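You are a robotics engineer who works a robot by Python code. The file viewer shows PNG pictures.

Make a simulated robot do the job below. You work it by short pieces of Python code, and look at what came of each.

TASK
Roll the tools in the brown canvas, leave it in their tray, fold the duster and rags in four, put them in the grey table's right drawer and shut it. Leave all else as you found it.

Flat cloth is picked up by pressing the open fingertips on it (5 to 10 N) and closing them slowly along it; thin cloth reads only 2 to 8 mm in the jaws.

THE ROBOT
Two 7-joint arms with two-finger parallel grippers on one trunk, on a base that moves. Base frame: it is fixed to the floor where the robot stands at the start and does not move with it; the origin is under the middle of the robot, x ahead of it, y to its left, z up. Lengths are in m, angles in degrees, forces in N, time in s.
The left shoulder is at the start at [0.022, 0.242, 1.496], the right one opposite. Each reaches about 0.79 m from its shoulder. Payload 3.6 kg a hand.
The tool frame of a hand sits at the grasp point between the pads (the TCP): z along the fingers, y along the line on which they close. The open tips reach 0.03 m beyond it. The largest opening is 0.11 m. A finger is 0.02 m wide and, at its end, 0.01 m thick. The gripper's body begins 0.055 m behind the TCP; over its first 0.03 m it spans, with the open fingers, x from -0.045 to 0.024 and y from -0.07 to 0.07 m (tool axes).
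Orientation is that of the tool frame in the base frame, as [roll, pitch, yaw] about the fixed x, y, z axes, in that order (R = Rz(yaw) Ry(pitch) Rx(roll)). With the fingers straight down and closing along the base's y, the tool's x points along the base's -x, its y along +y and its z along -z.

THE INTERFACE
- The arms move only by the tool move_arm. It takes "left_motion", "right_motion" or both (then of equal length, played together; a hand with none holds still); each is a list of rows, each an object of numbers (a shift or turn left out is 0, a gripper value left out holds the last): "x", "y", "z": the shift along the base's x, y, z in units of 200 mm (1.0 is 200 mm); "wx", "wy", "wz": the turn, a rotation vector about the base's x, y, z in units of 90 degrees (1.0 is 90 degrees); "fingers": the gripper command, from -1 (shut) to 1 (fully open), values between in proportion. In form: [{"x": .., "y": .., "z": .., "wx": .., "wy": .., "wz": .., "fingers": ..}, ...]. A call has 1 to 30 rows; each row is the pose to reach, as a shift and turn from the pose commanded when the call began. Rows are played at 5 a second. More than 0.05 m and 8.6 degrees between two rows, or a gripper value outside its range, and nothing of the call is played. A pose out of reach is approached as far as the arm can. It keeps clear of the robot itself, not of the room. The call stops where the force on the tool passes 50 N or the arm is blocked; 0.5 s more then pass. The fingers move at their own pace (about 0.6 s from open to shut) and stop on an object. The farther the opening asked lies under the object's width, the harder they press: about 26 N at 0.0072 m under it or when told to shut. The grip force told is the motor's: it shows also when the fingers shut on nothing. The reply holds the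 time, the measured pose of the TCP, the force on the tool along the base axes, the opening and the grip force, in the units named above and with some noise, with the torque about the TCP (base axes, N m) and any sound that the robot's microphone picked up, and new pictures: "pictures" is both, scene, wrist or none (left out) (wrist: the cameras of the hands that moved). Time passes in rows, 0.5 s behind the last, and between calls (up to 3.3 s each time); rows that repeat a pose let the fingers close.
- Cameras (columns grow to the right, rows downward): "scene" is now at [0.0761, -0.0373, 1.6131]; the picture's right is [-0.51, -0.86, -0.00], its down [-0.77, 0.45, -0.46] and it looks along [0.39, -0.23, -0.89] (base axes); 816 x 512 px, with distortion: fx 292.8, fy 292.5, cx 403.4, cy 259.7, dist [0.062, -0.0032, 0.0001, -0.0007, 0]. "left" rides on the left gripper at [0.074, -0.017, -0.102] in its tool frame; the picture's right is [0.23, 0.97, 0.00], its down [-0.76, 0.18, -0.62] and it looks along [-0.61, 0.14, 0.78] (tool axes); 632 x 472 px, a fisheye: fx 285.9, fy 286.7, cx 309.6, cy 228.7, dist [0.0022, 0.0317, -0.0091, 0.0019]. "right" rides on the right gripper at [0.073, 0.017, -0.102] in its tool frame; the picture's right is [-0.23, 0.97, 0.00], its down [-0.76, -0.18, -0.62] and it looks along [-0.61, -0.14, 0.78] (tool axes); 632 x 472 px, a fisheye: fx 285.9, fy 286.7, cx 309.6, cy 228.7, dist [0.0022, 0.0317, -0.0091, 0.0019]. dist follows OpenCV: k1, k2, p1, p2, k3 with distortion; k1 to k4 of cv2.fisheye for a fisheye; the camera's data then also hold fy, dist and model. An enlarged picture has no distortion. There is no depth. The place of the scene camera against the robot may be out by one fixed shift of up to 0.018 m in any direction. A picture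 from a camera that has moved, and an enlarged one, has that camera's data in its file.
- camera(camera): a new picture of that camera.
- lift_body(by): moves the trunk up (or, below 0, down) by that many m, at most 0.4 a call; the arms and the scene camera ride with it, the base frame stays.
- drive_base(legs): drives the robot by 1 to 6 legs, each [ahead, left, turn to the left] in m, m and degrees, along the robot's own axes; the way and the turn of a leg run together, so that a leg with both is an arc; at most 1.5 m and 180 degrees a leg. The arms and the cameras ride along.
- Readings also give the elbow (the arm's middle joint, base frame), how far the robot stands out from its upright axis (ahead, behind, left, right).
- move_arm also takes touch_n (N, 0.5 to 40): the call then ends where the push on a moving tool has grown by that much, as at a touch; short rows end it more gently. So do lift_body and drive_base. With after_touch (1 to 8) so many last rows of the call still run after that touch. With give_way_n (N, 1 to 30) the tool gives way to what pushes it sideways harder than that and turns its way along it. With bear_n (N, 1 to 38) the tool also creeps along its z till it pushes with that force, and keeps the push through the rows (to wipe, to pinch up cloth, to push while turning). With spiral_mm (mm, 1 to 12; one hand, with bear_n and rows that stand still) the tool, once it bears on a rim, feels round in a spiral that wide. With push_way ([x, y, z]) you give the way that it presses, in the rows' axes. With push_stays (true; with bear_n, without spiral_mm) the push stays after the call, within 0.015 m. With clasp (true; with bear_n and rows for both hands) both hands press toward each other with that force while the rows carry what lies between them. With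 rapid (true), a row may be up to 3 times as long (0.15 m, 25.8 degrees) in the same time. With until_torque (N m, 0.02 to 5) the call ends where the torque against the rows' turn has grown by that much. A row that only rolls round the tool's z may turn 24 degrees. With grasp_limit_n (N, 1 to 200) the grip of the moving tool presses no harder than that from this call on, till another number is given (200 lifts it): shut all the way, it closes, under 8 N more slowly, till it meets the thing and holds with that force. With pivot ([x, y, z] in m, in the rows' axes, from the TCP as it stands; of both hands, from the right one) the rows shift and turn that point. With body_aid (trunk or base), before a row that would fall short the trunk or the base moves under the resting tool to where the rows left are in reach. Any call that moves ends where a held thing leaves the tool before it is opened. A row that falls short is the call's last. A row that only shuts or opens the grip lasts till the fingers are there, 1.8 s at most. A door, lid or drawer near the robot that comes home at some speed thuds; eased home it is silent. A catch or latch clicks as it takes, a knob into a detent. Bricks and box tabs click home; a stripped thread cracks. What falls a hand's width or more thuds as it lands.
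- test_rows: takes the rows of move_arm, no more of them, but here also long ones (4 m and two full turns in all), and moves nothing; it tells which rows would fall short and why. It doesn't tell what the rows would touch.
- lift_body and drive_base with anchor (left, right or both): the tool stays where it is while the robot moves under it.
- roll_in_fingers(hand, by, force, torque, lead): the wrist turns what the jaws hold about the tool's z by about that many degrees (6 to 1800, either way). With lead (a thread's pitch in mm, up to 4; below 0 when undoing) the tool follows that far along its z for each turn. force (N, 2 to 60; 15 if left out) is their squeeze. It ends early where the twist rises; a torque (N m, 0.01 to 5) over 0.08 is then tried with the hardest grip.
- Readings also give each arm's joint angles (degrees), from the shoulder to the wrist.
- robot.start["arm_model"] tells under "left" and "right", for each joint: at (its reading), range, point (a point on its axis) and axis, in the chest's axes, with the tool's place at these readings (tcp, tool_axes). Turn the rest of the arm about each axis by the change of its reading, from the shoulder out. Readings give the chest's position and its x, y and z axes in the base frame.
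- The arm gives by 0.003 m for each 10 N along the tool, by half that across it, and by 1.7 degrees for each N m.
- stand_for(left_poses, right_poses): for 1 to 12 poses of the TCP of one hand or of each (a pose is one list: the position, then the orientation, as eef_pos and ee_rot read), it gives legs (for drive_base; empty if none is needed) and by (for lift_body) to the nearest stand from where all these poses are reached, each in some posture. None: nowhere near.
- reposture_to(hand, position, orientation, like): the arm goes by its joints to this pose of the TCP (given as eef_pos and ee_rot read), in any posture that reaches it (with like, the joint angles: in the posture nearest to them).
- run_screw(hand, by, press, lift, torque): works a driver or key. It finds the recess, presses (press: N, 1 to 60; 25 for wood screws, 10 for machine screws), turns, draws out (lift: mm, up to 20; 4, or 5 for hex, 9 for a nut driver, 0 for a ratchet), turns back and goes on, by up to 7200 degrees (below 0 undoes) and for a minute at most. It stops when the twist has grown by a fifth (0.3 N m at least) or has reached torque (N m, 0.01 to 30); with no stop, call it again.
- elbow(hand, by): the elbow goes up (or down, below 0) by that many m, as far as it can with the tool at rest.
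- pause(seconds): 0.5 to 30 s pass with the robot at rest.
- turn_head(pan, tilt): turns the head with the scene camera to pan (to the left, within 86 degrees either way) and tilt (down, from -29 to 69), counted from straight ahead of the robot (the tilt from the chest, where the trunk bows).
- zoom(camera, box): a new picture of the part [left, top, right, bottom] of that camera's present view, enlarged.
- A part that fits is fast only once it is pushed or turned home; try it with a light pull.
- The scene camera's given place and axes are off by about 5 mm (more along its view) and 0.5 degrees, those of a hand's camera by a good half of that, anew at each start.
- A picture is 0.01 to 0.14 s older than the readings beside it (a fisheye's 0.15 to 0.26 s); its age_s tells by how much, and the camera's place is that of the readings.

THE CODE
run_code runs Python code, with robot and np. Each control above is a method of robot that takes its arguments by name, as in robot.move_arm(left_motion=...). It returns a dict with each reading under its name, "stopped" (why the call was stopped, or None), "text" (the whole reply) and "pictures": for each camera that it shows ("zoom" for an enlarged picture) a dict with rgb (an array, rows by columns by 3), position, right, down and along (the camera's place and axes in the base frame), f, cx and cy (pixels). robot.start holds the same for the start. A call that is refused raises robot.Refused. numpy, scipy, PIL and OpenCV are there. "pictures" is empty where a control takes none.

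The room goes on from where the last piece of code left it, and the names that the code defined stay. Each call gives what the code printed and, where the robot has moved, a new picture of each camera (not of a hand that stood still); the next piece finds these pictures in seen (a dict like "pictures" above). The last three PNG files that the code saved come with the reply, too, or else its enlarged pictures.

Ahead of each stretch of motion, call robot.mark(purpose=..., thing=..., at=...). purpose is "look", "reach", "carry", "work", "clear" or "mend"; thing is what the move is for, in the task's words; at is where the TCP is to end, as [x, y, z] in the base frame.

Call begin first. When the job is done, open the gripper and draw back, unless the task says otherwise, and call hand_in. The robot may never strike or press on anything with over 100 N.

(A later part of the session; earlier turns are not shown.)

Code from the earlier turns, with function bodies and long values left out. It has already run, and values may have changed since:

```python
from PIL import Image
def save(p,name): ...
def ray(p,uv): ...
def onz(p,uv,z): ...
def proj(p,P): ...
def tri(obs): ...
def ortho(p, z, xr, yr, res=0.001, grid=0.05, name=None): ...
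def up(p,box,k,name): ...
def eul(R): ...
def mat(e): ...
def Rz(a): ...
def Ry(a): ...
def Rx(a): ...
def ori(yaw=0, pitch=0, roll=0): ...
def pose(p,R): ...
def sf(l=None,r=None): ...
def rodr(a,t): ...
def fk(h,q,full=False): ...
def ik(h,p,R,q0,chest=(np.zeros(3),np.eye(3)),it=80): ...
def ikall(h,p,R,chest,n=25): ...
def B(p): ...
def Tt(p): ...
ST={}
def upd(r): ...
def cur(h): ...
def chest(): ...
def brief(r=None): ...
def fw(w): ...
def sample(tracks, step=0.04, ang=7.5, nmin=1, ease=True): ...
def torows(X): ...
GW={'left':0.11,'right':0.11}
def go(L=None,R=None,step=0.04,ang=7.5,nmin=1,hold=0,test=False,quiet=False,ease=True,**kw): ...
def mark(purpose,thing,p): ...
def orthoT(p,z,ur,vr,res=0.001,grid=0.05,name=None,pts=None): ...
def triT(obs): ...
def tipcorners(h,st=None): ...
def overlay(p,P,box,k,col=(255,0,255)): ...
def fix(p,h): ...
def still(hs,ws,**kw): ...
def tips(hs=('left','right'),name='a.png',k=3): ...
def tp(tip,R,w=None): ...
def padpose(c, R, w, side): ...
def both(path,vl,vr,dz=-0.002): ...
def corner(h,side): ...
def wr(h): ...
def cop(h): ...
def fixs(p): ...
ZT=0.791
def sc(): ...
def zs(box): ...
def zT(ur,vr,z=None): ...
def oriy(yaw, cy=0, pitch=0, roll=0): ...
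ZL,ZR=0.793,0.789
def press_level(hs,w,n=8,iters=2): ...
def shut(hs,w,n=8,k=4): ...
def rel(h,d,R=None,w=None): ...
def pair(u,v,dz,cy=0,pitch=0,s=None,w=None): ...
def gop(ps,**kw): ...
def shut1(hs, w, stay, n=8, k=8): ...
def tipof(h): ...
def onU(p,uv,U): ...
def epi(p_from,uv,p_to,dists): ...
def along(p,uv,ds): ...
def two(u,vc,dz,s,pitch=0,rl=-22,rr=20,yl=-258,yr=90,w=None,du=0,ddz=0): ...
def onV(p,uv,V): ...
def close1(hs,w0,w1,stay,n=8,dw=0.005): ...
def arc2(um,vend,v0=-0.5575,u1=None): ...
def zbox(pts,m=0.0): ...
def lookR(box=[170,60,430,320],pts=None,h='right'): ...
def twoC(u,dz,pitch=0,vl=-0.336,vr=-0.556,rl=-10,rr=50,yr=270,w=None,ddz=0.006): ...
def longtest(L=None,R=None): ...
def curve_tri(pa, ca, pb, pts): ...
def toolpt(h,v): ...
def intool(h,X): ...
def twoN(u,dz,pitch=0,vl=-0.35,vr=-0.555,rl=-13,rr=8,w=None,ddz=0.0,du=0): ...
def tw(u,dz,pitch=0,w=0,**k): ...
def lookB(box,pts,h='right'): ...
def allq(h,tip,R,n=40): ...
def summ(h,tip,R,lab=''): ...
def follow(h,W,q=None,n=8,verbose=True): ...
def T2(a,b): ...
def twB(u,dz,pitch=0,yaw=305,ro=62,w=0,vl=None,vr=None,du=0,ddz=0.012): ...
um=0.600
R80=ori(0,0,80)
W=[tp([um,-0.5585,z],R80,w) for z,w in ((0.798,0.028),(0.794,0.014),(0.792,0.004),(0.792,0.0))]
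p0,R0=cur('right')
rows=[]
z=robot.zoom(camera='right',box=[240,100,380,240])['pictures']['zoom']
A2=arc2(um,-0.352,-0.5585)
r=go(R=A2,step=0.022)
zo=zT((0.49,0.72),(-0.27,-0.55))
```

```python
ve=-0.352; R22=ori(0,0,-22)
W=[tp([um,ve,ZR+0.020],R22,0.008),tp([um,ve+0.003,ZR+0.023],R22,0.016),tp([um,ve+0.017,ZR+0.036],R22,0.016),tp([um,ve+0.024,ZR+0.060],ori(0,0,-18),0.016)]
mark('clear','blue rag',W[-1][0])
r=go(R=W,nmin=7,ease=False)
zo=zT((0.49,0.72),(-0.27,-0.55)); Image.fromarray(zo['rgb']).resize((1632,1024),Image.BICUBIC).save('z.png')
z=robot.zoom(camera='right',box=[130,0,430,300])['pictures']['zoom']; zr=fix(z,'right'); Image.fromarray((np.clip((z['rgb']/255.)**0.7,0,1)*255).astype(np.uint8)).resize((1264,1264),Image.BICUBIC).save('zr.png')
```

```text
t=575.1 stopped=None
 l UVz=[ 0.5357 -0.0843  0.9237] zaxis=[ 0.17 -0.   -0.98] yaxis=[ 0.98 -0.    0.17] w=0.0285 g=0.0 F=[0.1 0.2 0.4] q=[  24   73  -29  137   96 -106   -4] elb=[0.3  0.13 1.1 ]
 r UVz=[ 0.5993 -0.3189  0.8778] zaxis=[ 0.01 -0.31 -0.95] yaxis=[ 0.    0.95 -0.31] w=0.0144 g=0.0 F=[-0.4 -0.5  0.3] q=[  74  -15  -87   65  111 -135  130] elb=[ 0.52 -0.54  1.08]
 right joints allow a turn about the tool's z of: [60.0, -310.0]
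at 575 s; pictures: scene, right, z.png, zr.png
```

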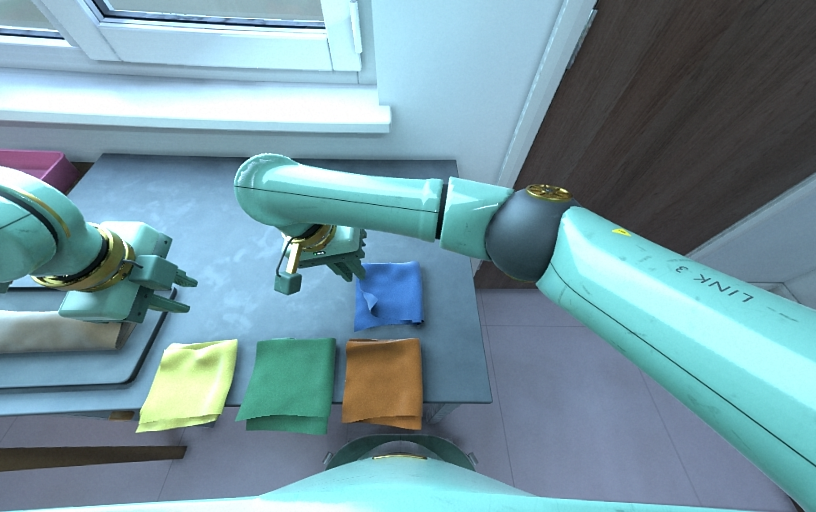

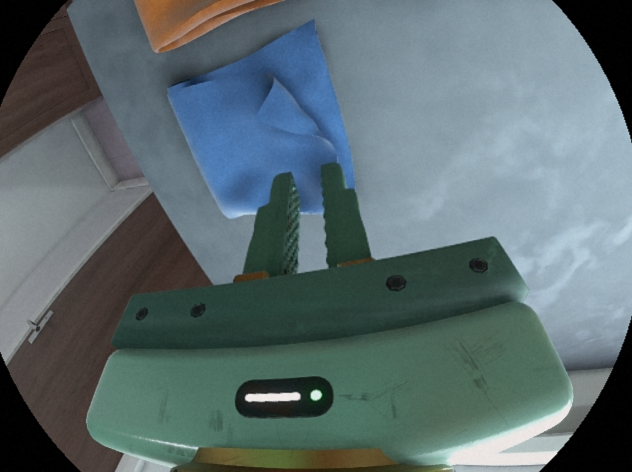

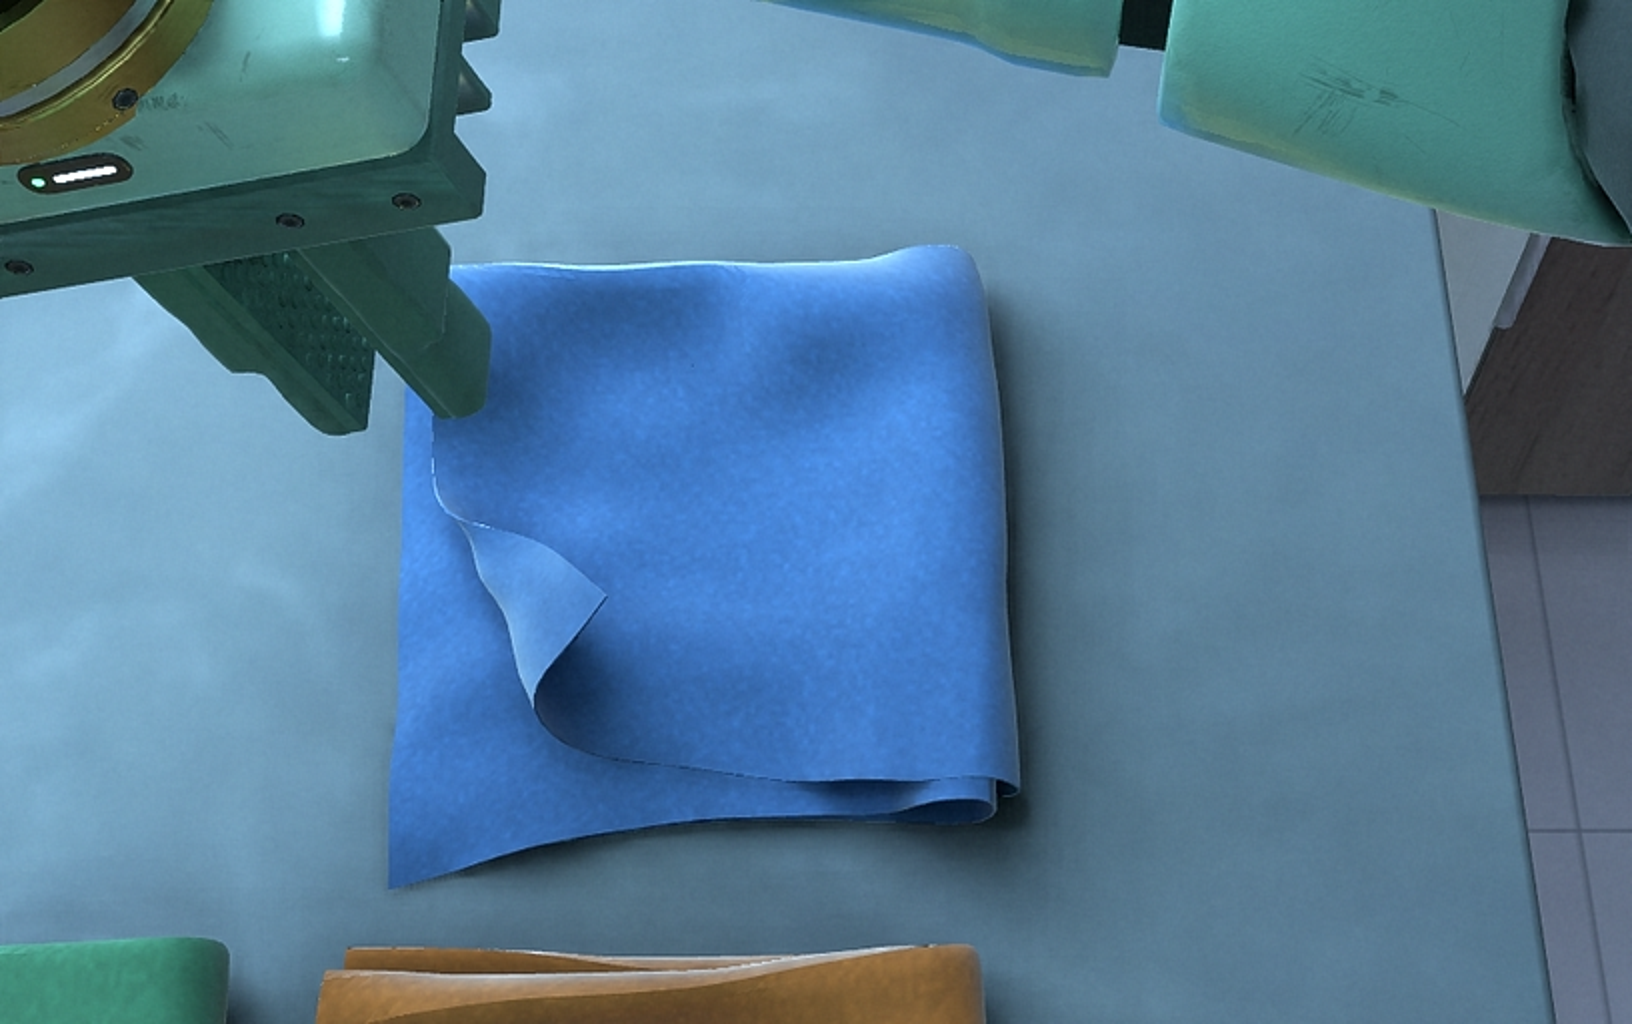

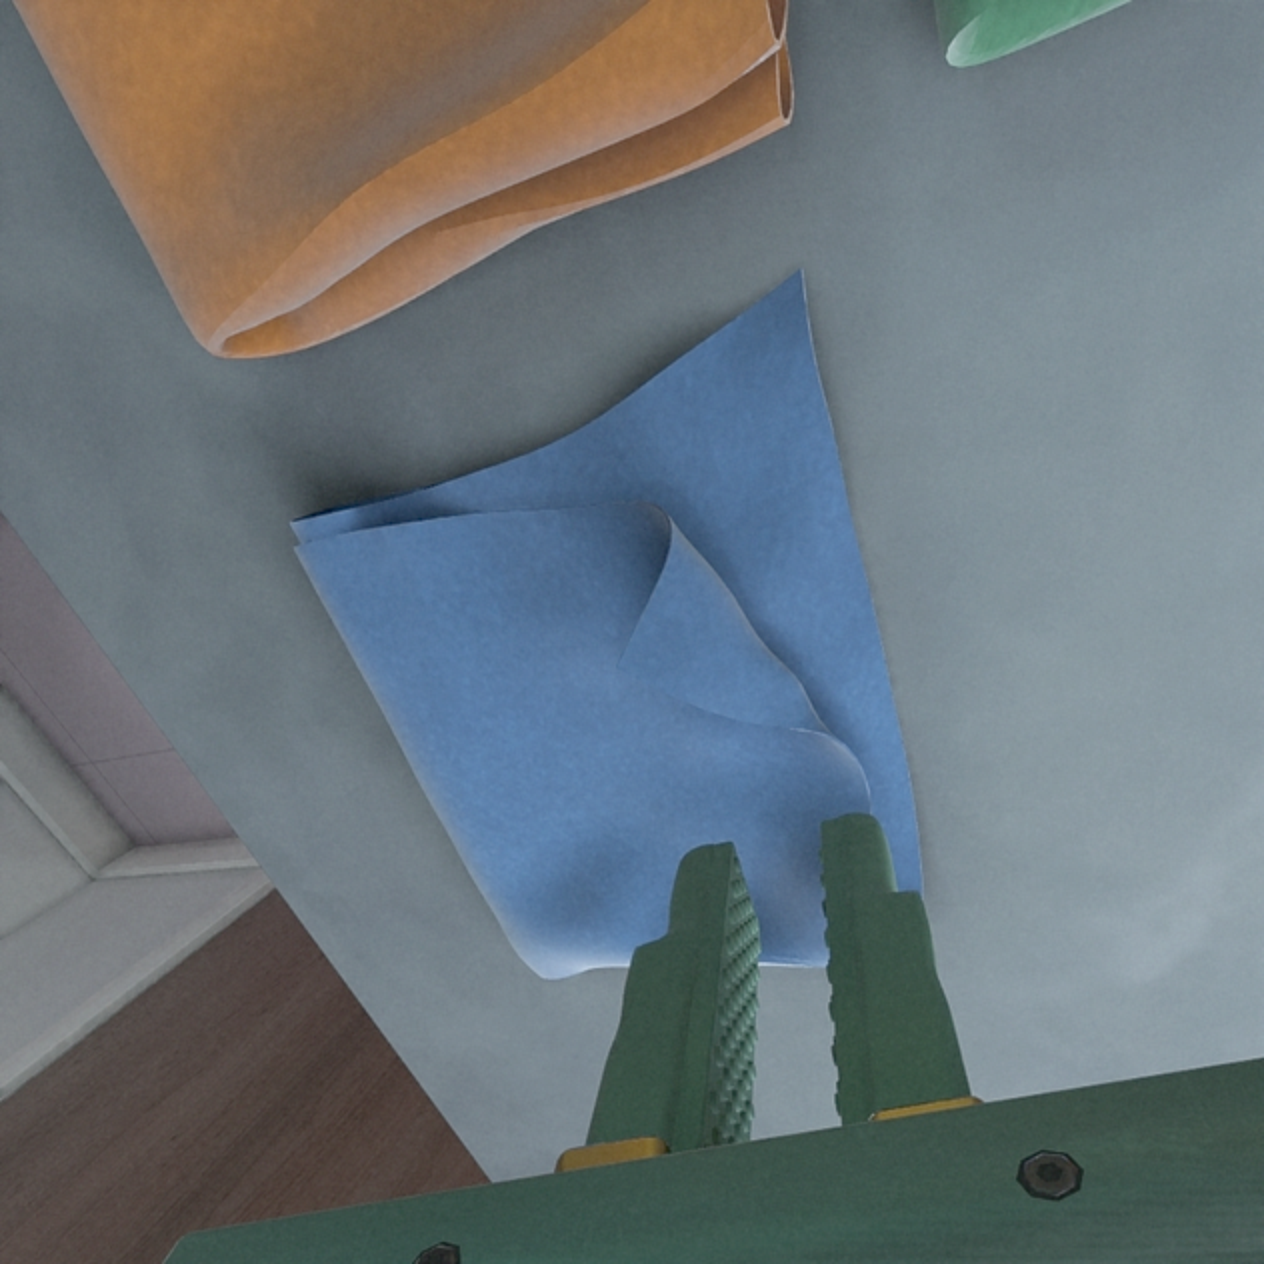

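```python
print('A',T2((606,597),(620,662)))
print('ridge',T2((535,700),(672,525)))
print('corner D',T2((388,888),(802,270)))
print('fold top',T2((1015,783),(296,547)))
print('hem')
curve_tri(zo,[(1000,776),(900,780),(800,781),(700,770),(620,760),(570,745),(540,720),(535,700),(548,668),(575,632),(606,597)],zr,[(350,532),(430,519),(500,512),(570,507),(640,502),(665,512),(665,565),(640,620)])
print('side')
curve_tri(zo,[(606,597),(570,562),(530,538),(480,525),(450,515),(435,490),(432,430)],zr,[(690,705),(740,722),(800,728),(840,742),(865,780)])
```

```text
A (array([ 0.5677, -0.3653,  0.8192]), [0.0014, 0.0014])
ridge (array([ 0.5482, -0.3506,  0.8108]), [0.002, 0.002])
corner D (array([ 0.5169, -0.3222,  0.7936]), [0.0004, 0.0004])
fold top (array([ 0.5362, -0.4492,  0.8001]), [0.0003, 0.0003])
hem
(350, 532) (array([ 0.5356, -0.428 ,  0.8044]), [0.0001, 0.0001]) [912. 780.]
(430, 519) (array([ 0.5371, -0.4101,  0.7997]), [0.0, 0.0]) [823. 781.]
(500, 512) (array([ 0.5391, -0.394 ,  0.7975]), [0.0, 0.0]) [745. 775.]
(570, 507) (array([ 0.5413, -0.3779,  0.7966]), [0.0001, 0.0001]) [668. 766.]
(640, 502) (array([ 0.5428, -0.3584,  0.8039]), [0.0003, 0.0003]) [571. 745.]
(665, 512) (array([ 0.5463, -0.3585,  0.7943]), [0.0001, 0.0001]) [576. 747.]
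(665, 565) (array([ 0.5704, -0.406 ,  0.7094]), [0.0, 0.0]) [807. 781.]
(640, 620) (array([ 0.5593, -0.3577,  0.8183]), [0.0002, 0.0002]) [566. 645.]
side
(690, 705) (array([ 0.5803, -0.3587,  0.8075]), [0.0001, 0.0001]) [580. 572.]
(740, 722) (array([ 0.5884, -0.3522,  0.7994]), [0.0, 0.0]) [555. 553.]
(800, 728) (array([ 0.6005, -0.3477,  0.776 ]), [0.0, 0.0]) [547. 548.]
(840, 742) (array([ 0.6025, -0.3359,  0.7821]), [0.0, 0.0]) [492. 528.]
(865, 780) (array([ 0.6039, -0.3253,  0.8011]), [0.0, 0.0]) [435. 484.]
at 575 s; pictures: none, as the robot has not moved
```

```python
W=[tp([0.586,-0.372,0.85],ori(0,0,2),0.004),tp([0.574,-0.397,0.825],ori(0,0,18),0.002),tp([0.571,-0.392,0.806],ori(0,0,22),0.002)]
W2=[tp([0.562,-0.366,0.805],ori(0,0,18),0.002),tp([0.554,-0.346,0.803],ori(0,0,4),0.002)]
go(R=W+W2,test=True,step=0.015)
mark('reach','blue rag',W[-1][0])
r=go(R=W,step=0.02,quiet=True)
mark('work','blue rag',W2[-1][0])
r=go(R=W2,step=0.009,quiet=True)
r=go(R=[rel('right',[0,0,-0.016],w=0.002)],step=0.004,touch_n=6,ease=False)
print(tipof('right'))
zo=zT((0.49,0.72),(-0.27,-0.55)); Image.fromarray(zo['rgb']).resize((1632,1024),Image.BICUBIC).save('z.png')
z=robot.zoom(camera='right',box=[170,30,430,290])['pictures']['zoom']; zr=fix(z,'right'); Image.fromarray((np.clip((z['rgb']/255.)**0.7,0,1)*255).astype(np.uint8)).resize((1264,1264),Image.BICUBIC).save('zr.png')
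```

```text
13 rows: every row is in reach
t=580.7 stopped=stopped in row 5 (right hand): the force on the tool changed by as much as was asked; the commanded pose now lies on the row's line, as far along as the tool got
 l UVz=[ 0.5355 -0.0845  0.9239] zaxis=[ 0.17 -0.   -0.98] yaxis=[ 0.98 -0.    0.17] w=0.0285 g=0.2 F=[-0.1  0.2  0.3] q=[  24   73  -29  137   96 -106   -4] elb=[0.3  0.13 1.1 ]
 r UVz=[ 0.5548 -0.3474  0.8215] zaxis=[ 0.    0.07 -1.  ] yaxis=[0.   1.   0.07] w=0.0000 g=20.2 F=[-0.  -1.   2.6] q=[  54    3  -76   93   86 -117  120] elb=[ 0.48 -0.64  0.98]
 right joints allow a turn about the tool's z of: [50.0, -290.0] | stopped in row 5 (right hand): the force on the tool changed by as much as was asked; the commanded pose now lies on the row's line, as far along as the tool got
[ 0.555  -0.3453  0.7916]
at 581 s; pictures: scene, right, z.png, zr.png
```

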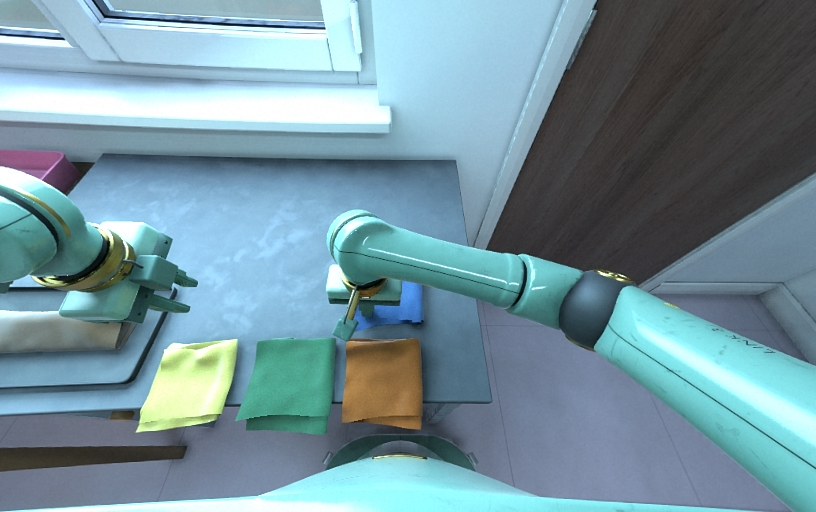

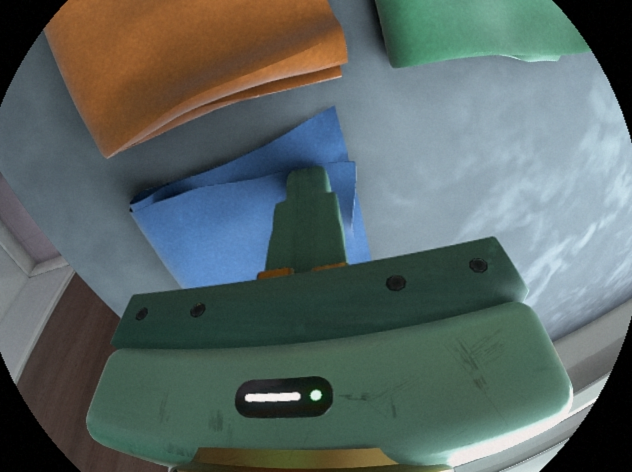

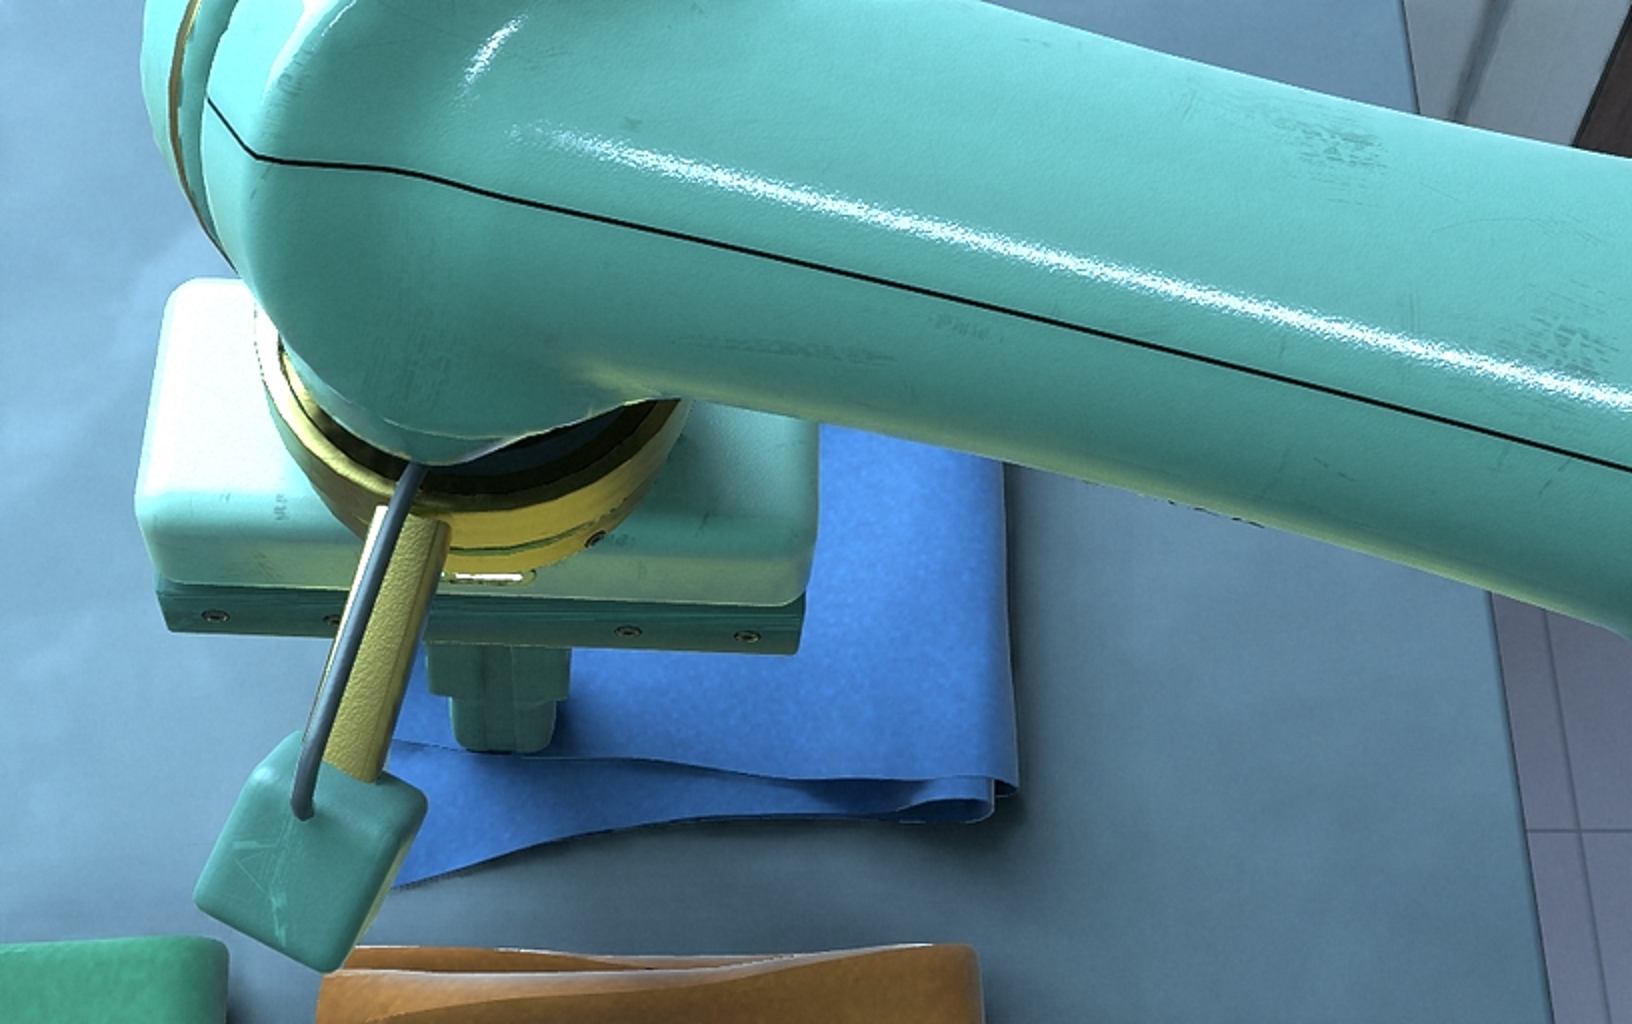

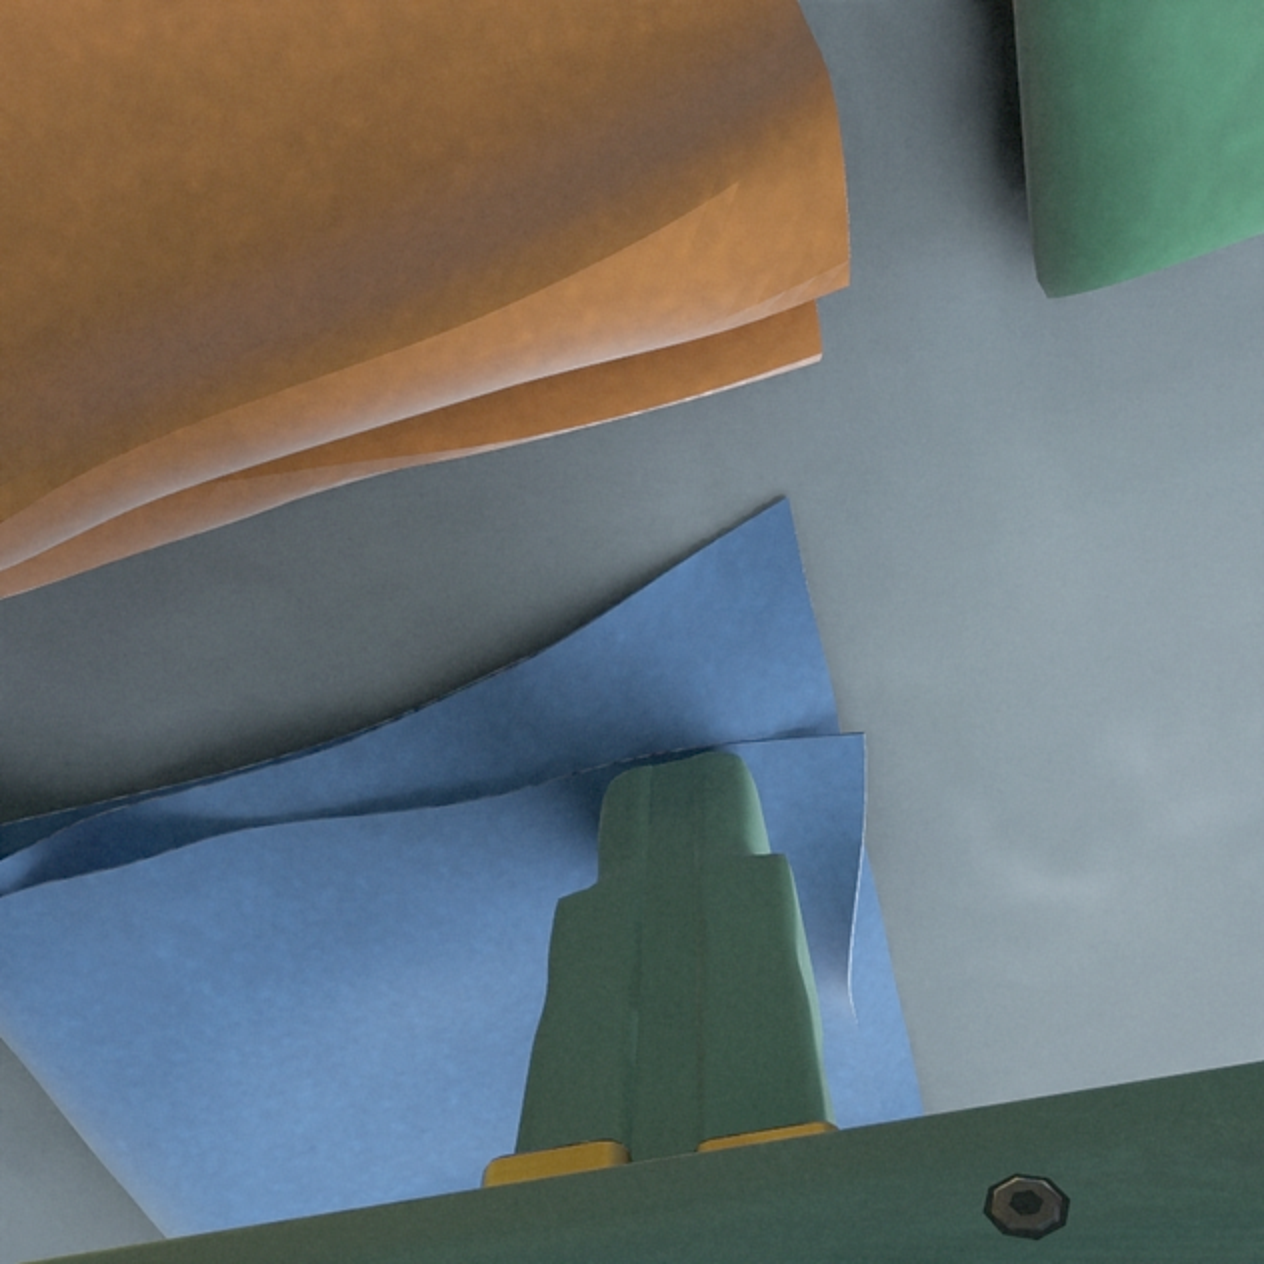

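```python
W=[tp([0.557,-0.346,0.815],ori(5,0,3),0.004),tp([0.58,-0.37,0.84],ori(45,0,0),0.03),tp([0.600,-0.392,0.822],ori(90,0,0),0.05)]
go(R=W,test=True,step=0.02)
mark('reach','blue rag',W[-1][0])
r=go(R=W,step=0.02)
zo=zT((0.49,0.72),(-0.27,-0.55)); Image.fromarray(zo['rgb']).resize((1632,1024),Image.BICUBIC).save('z.png')
```

```text
14 rows: every row is in reach
t=584.0 stopped=None
 l UVz=[ 0.5358 -0.0843  0.9239] zaxis=[ 0.17 -0.   -0.98] yaxis=[ 0.98 -0.    0.17] w=0.0285 g=0.0 F=[-0.1  0.1  0.2] q=[  24   73  -29  137   96 -106   -4] elb=[0.3  0.13 1.1 ]
 r UVz=[ 0.5991 -0.3929  0.851 ] zaxis=[-0.  0. -1.] yaxis=[-1. -0.  0.] w=0.0503 g=0.0 F=[ 0.3 -0.7  0.1] q=[  56    7  -69   92   94 -129   29] elb=[ 0.49 -0.66  1.  ]
 right joints allow a turn about the tool's z of: [140.0, -200.0]
at 584 s; pictures: scene, right, z.png
```

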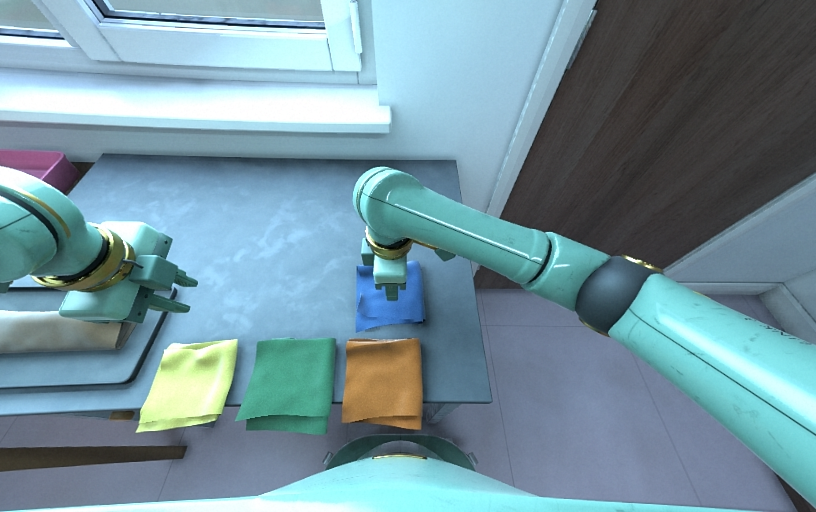

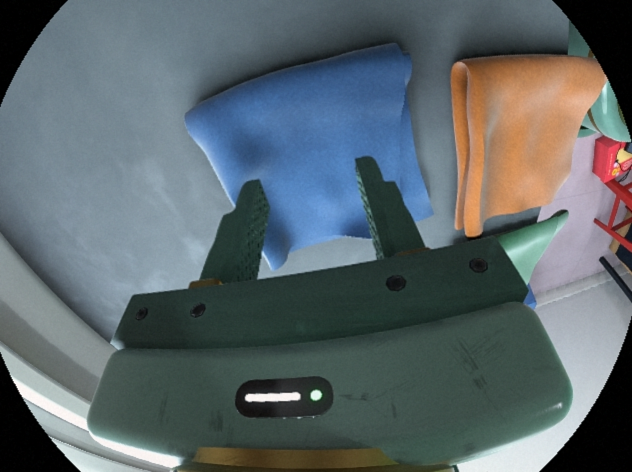

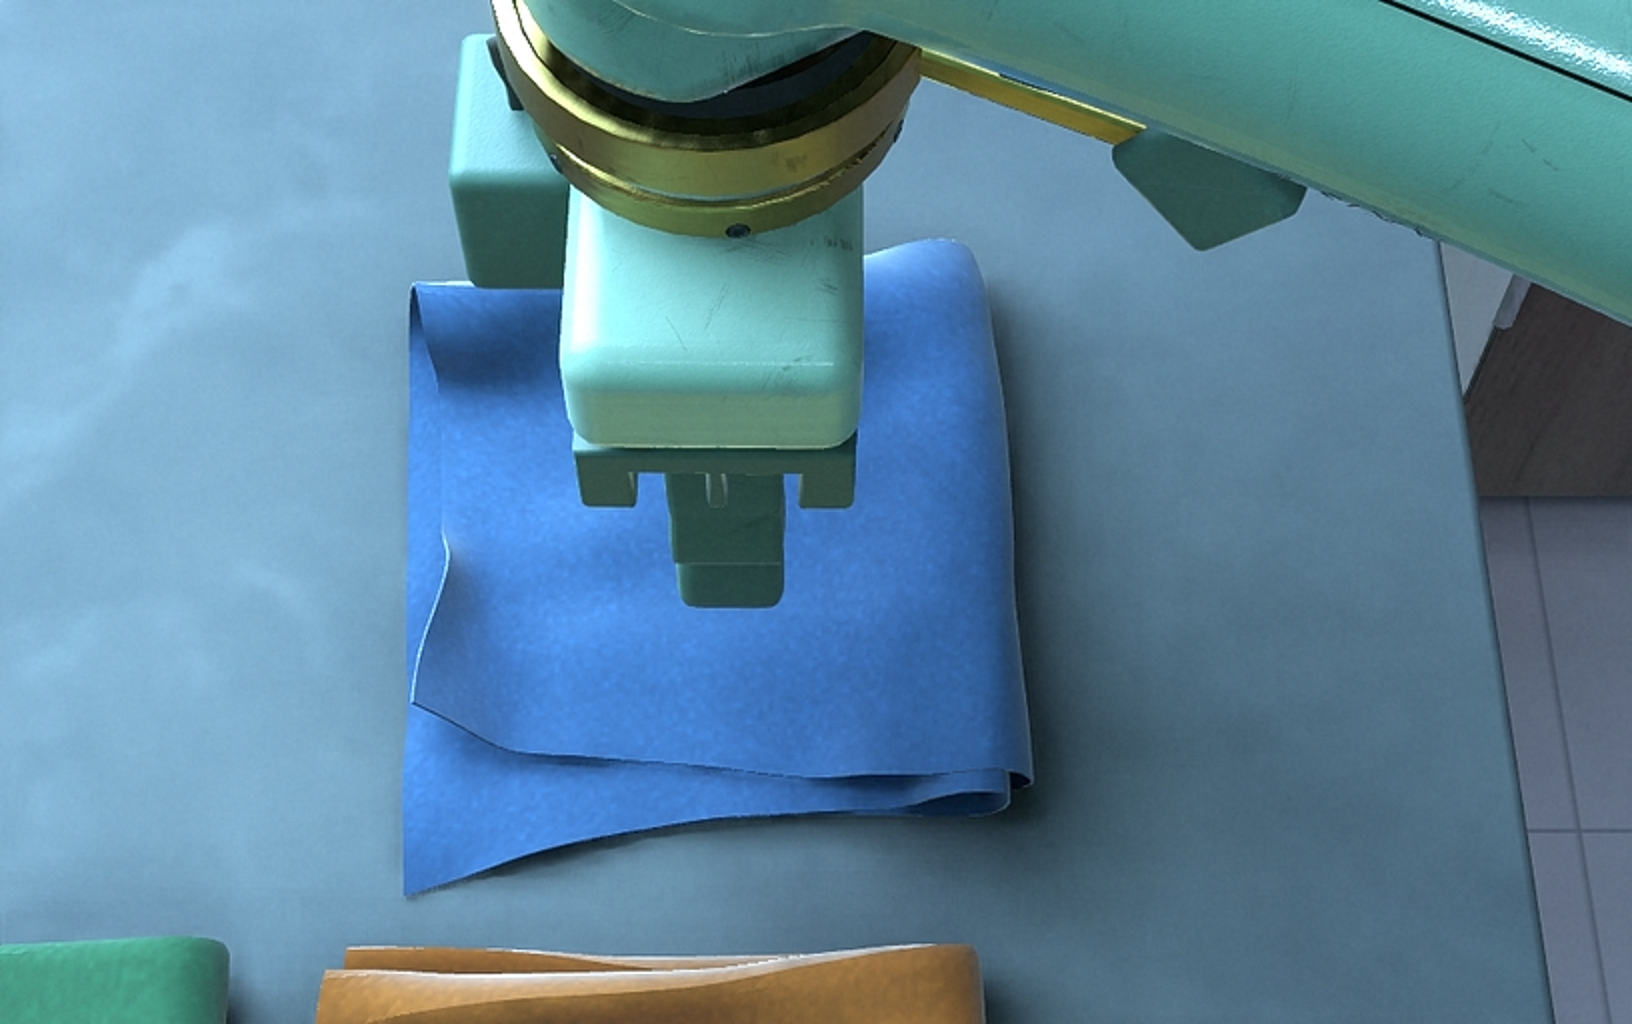

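```python
mark('reach','blue rag',[0.6,-0.392,0.822])
r=go(R=[tp([0.600,-0.390,0.785],ori(90,0,0),0.05)],step=0.007,touch_n=2.5,ease=False)
p=cur('right')[0]
W=[rel('right',d,w=0.05) for d in ([0.002,-0.06,0],[0.0,-0.112,0],[-0.012,-0.126,0],[-0.08,-0.127,0],[-0.158,-0.127,0])]
t=go(R=W,test=True,step=0.016)
if r['stopped'] and 'every row' in t['text']:
    mark('carry','blue rag',W[-1][0])
    r=go(R=W,step=0.016,bear_n=3.5)
zo=zT((0.34,0.62),(-0.30,-0.62)); Image.fromarray(zo['rgb']).resize((1632,1024),Image.BICUBIC).save('z.png')
```

```text
t=586.1 stopped=stopped in row 6 (right hand): the force on the tool changed by as much as was asked; the commanded pose now lies on the row's line, as far along as the tool got
 l UVz=[ 0.5355 -0.0844  0.924 ] zaxis=[ 0.18 -0.   -0.98] yaxis=[ 0.98 -0.    0.18] w=0.0285 g=0.1 F=[-0.1  0.2  0.2] q=[  24   73  -29  137   96 -106   -4] elb=[0.3  0.13 1.1 ]
 r UVz=[ 0.5998 -0.3901  0.8214] zaxis=[-0. -0. -1.] yaxis=[-1. -0.  0.] w=0.0500 g=0.0 F=[ 0.5 -0.3  1.6] q=[  53    5  -68   88   87 -125   23] elb=[ 0.48 -0.65  0.98]
 right joints allow a turn about the tool's z of: [150.0, -190.0] | stopped in row 6 (right hand): the force on the tool changed by as much as was asked; the commanded pose now lies on the row's line, as far along as the tool got
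19 rows: every row is in reach
t=590.3 stopped=None
 l UVz=[ 0.5357 -0.0844  0.9239] zaxis=[ 0.17 -0.   -0.98] yaxis=[ 0.98 -0.    0.17] w=0.0285 g=0.0 F=[-0.1  0.2  0.2] q=[  24   73  -29  137   96 -106   -4] elb=[0.3  0.13 1.1 ]
 r UVz=[ 0.4423 -0.517   0.8219] zaxis=[ 0.  0. -1.] yaxis=[-1.  0. -0.] w=0.0500 g=0.1 F=[ 1.1 -0.2  3.6] q=[  42   34  -78  133   87 -128   43] elb=[ 0.41 -0.8   0.97]
 right joints allow a turn about the tool's z of: [130.0, -210.0]
at 590 s; pictures: scene, right, z.png
```

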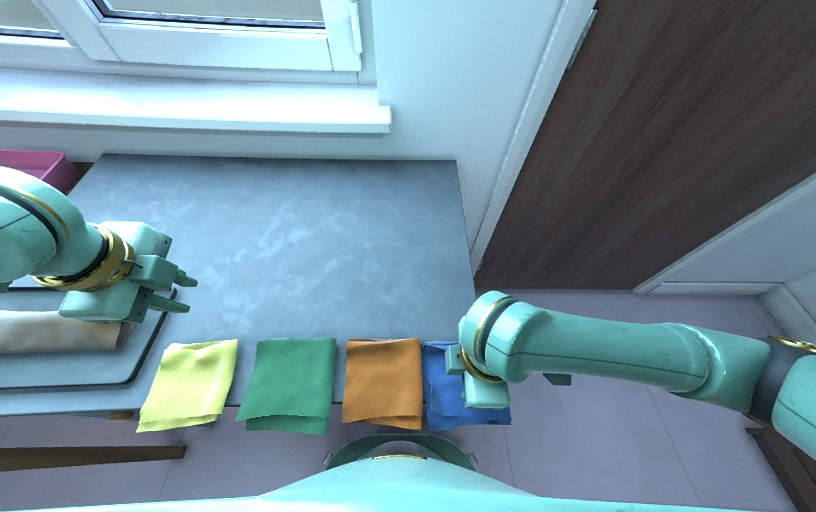

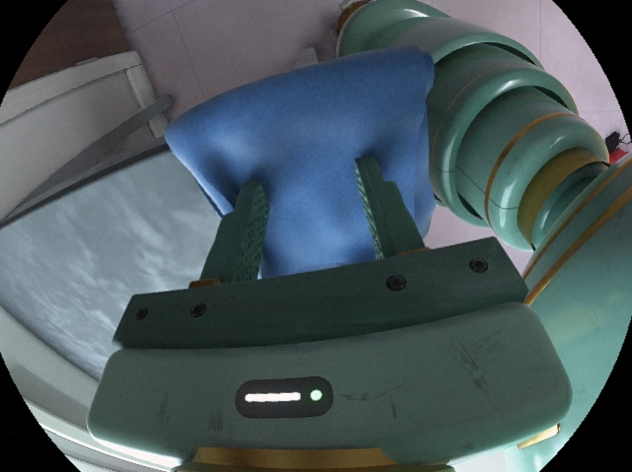

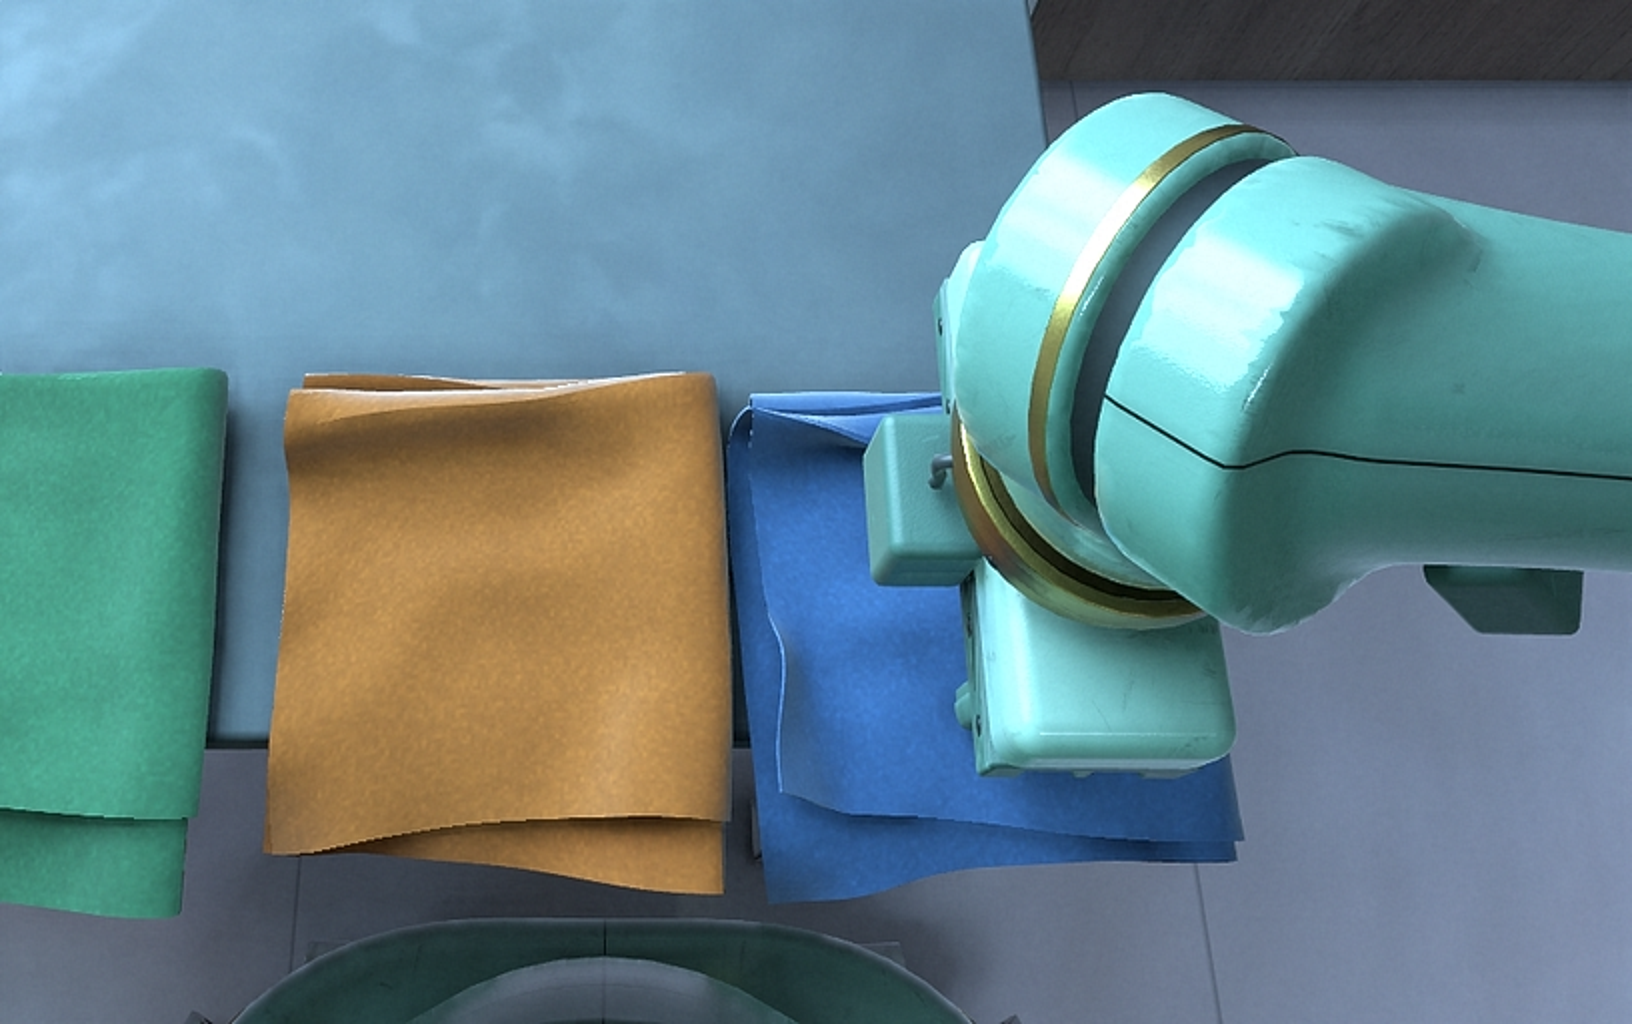

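```python
W=[tp([0.445,-0.517,0.83],ori(90,0,0),0.05),tp([0.46,-0.56,0.92],ori(90,0,0),0.05)]
mark('clear','blue rag',W[-1][0])
r=go(R=W,step=0.03)
print(ST['stands out'],ST['robot x, y, heading'],ST['trunk travel left (down, up)'])
ims=[]
for h in ('left','right'):
    p=wr(h); ims.append(orthoT(p,0.0,(-1.0,0.6),(-1.3,0.7),res=0.003,grid=0.2))
Image.fromarray(np.hstack(ims)).save('o.png')
```

```text
t=591.9 stopped=None
 l UVz=[ 0.5358 -0.0845  0.9239] zaxis=[ 0.17 -0.   -0.98] yaxis=[ 0.98 -0.    0.17] w=0.0285 g=0.1 F=[ 0.1  0.2 -0.1] q=[  24   73  -29  137   96 -106   -4] elb=[0.3  0.13 1.1 ]
 r UVz=[ 0.4571 -0.5457  0.9315] zaxis=[-0. -0. -1.] yaxis=[-1.  0.  0.] w=0.0503 g=0.1 F=[ 0.1 -0.4 -0.1] q=[  63   39  -76  144  117 -134   58] elb=[ 0.47 -0.83  1.06]
 right hand out of reach, approached as far as the arm can: row 5 (row 5: joint 4 at its end (1 is at the shoulder); short by 0.008 m and 0.0 degrees) | right joints allow a turn about the tool's z of: [120.0, -240.0]
[0.4, 0.32, 0.61, 0.48] [0.1421, -0.4249, -5.5] [-0.312, 0.451]
at 592 s; pictures: scene, right, o.png
```

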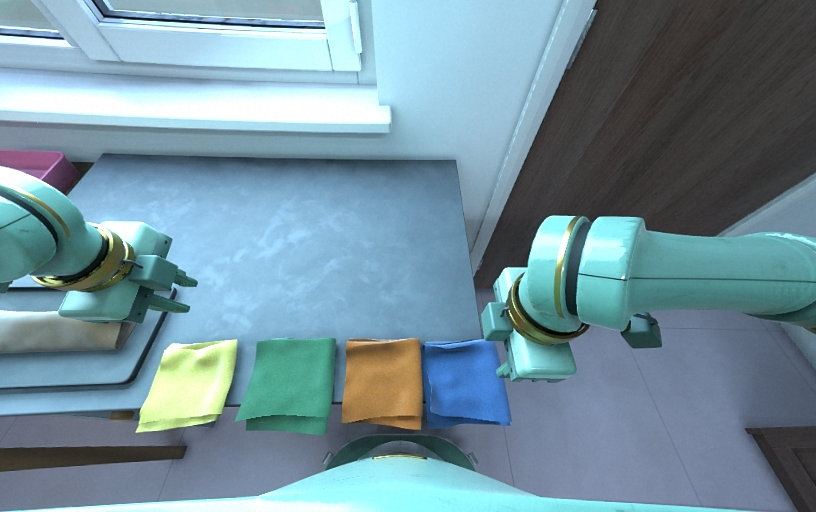

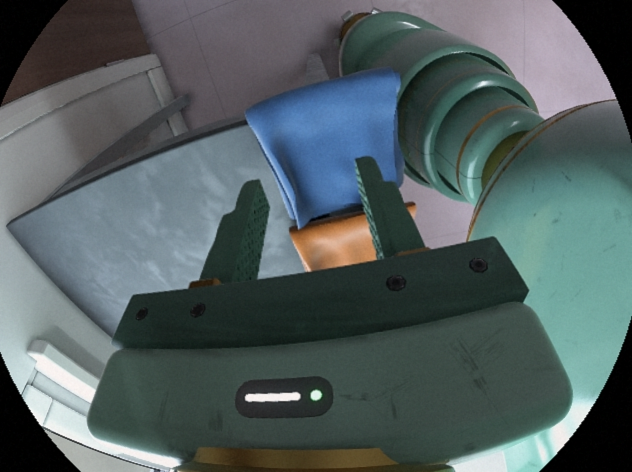

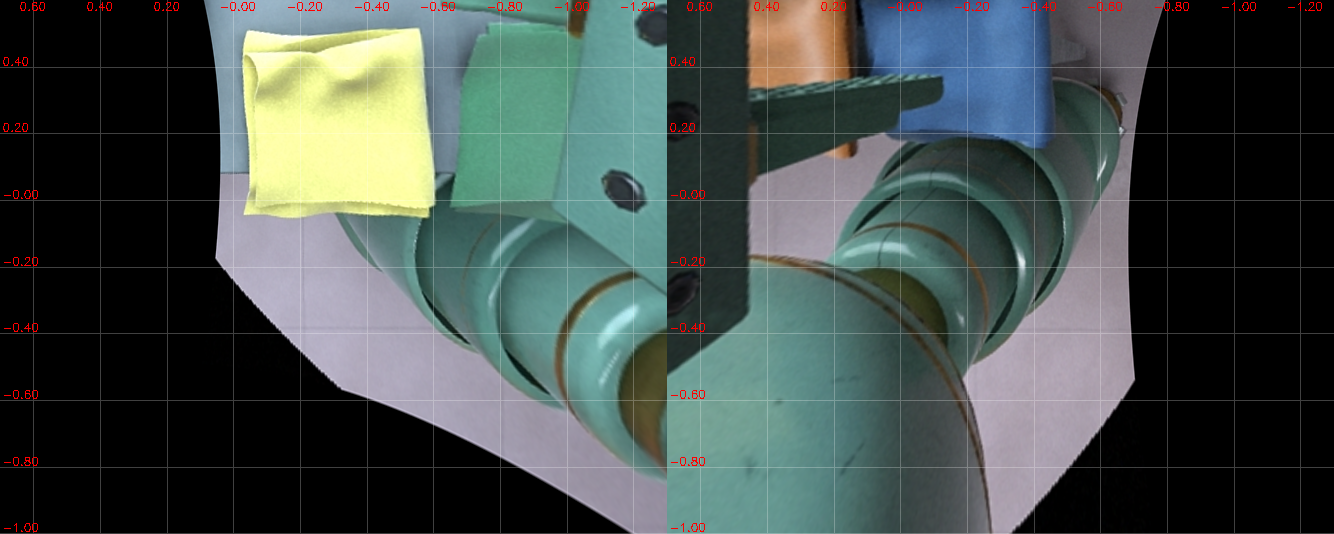

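```python
mark('reach',"grey table's right drawer",cur('right')[0]+[-0.345,0.125,0])
r=upd(robot.drive_base(legs=[[-0.345,0.125,0]])); brief(r)
print(ST['robot x, y, heading'],Tt([ST['robot x, y, heading'][0],ST['robot x, y, heading'][1],0]))
s=sc(); Image.fromarray(s['rgb']).resize((1632,1024),Image.BICUBIC).save('s.png')
zo=zbox([[u,v,z] for u in (0.36,0.52) for v in (-0.10,-0.6) for z in (0.62,0.81)]); Image.fromarray((np.clip((zo['rgb']/255.)**0.7,0,1)*255).astype(np.uint8)).resize((1632,1024),Image.BICUBIC).save('z.png')
```

```text
t=594.7 stopped=None
 l UVz=[0.1867 0.0407 0.9243] zaxis=[ 0.18 -0.   -0.98] yaxis=[0.98 0.   0.18] w=0.0285 g=0.2 F=[0.1 0.3 0.3] q=[  24   73  -29  137   96 -106   -4] elb=[-0.04  0.25  1.1 ]
 r UVz=[ 0.1084 -0.4208  0.9309] zaxis=[-0.01 -0.   -1.  ] yaxis=[-1.   -0.    0.01] w=0.0503 g=0.0 F=[ 0.  -0.2 -0.1] q=[  63   39  -76  144  117 -134   58] elb=[ 0.12 -0.7   1.06]
[-0.1918, -0.2668, -5.4] [-0.1648 -0.2842  0.    ]
at 595 s; pictures: scene, right, left, s.png, z.png
```

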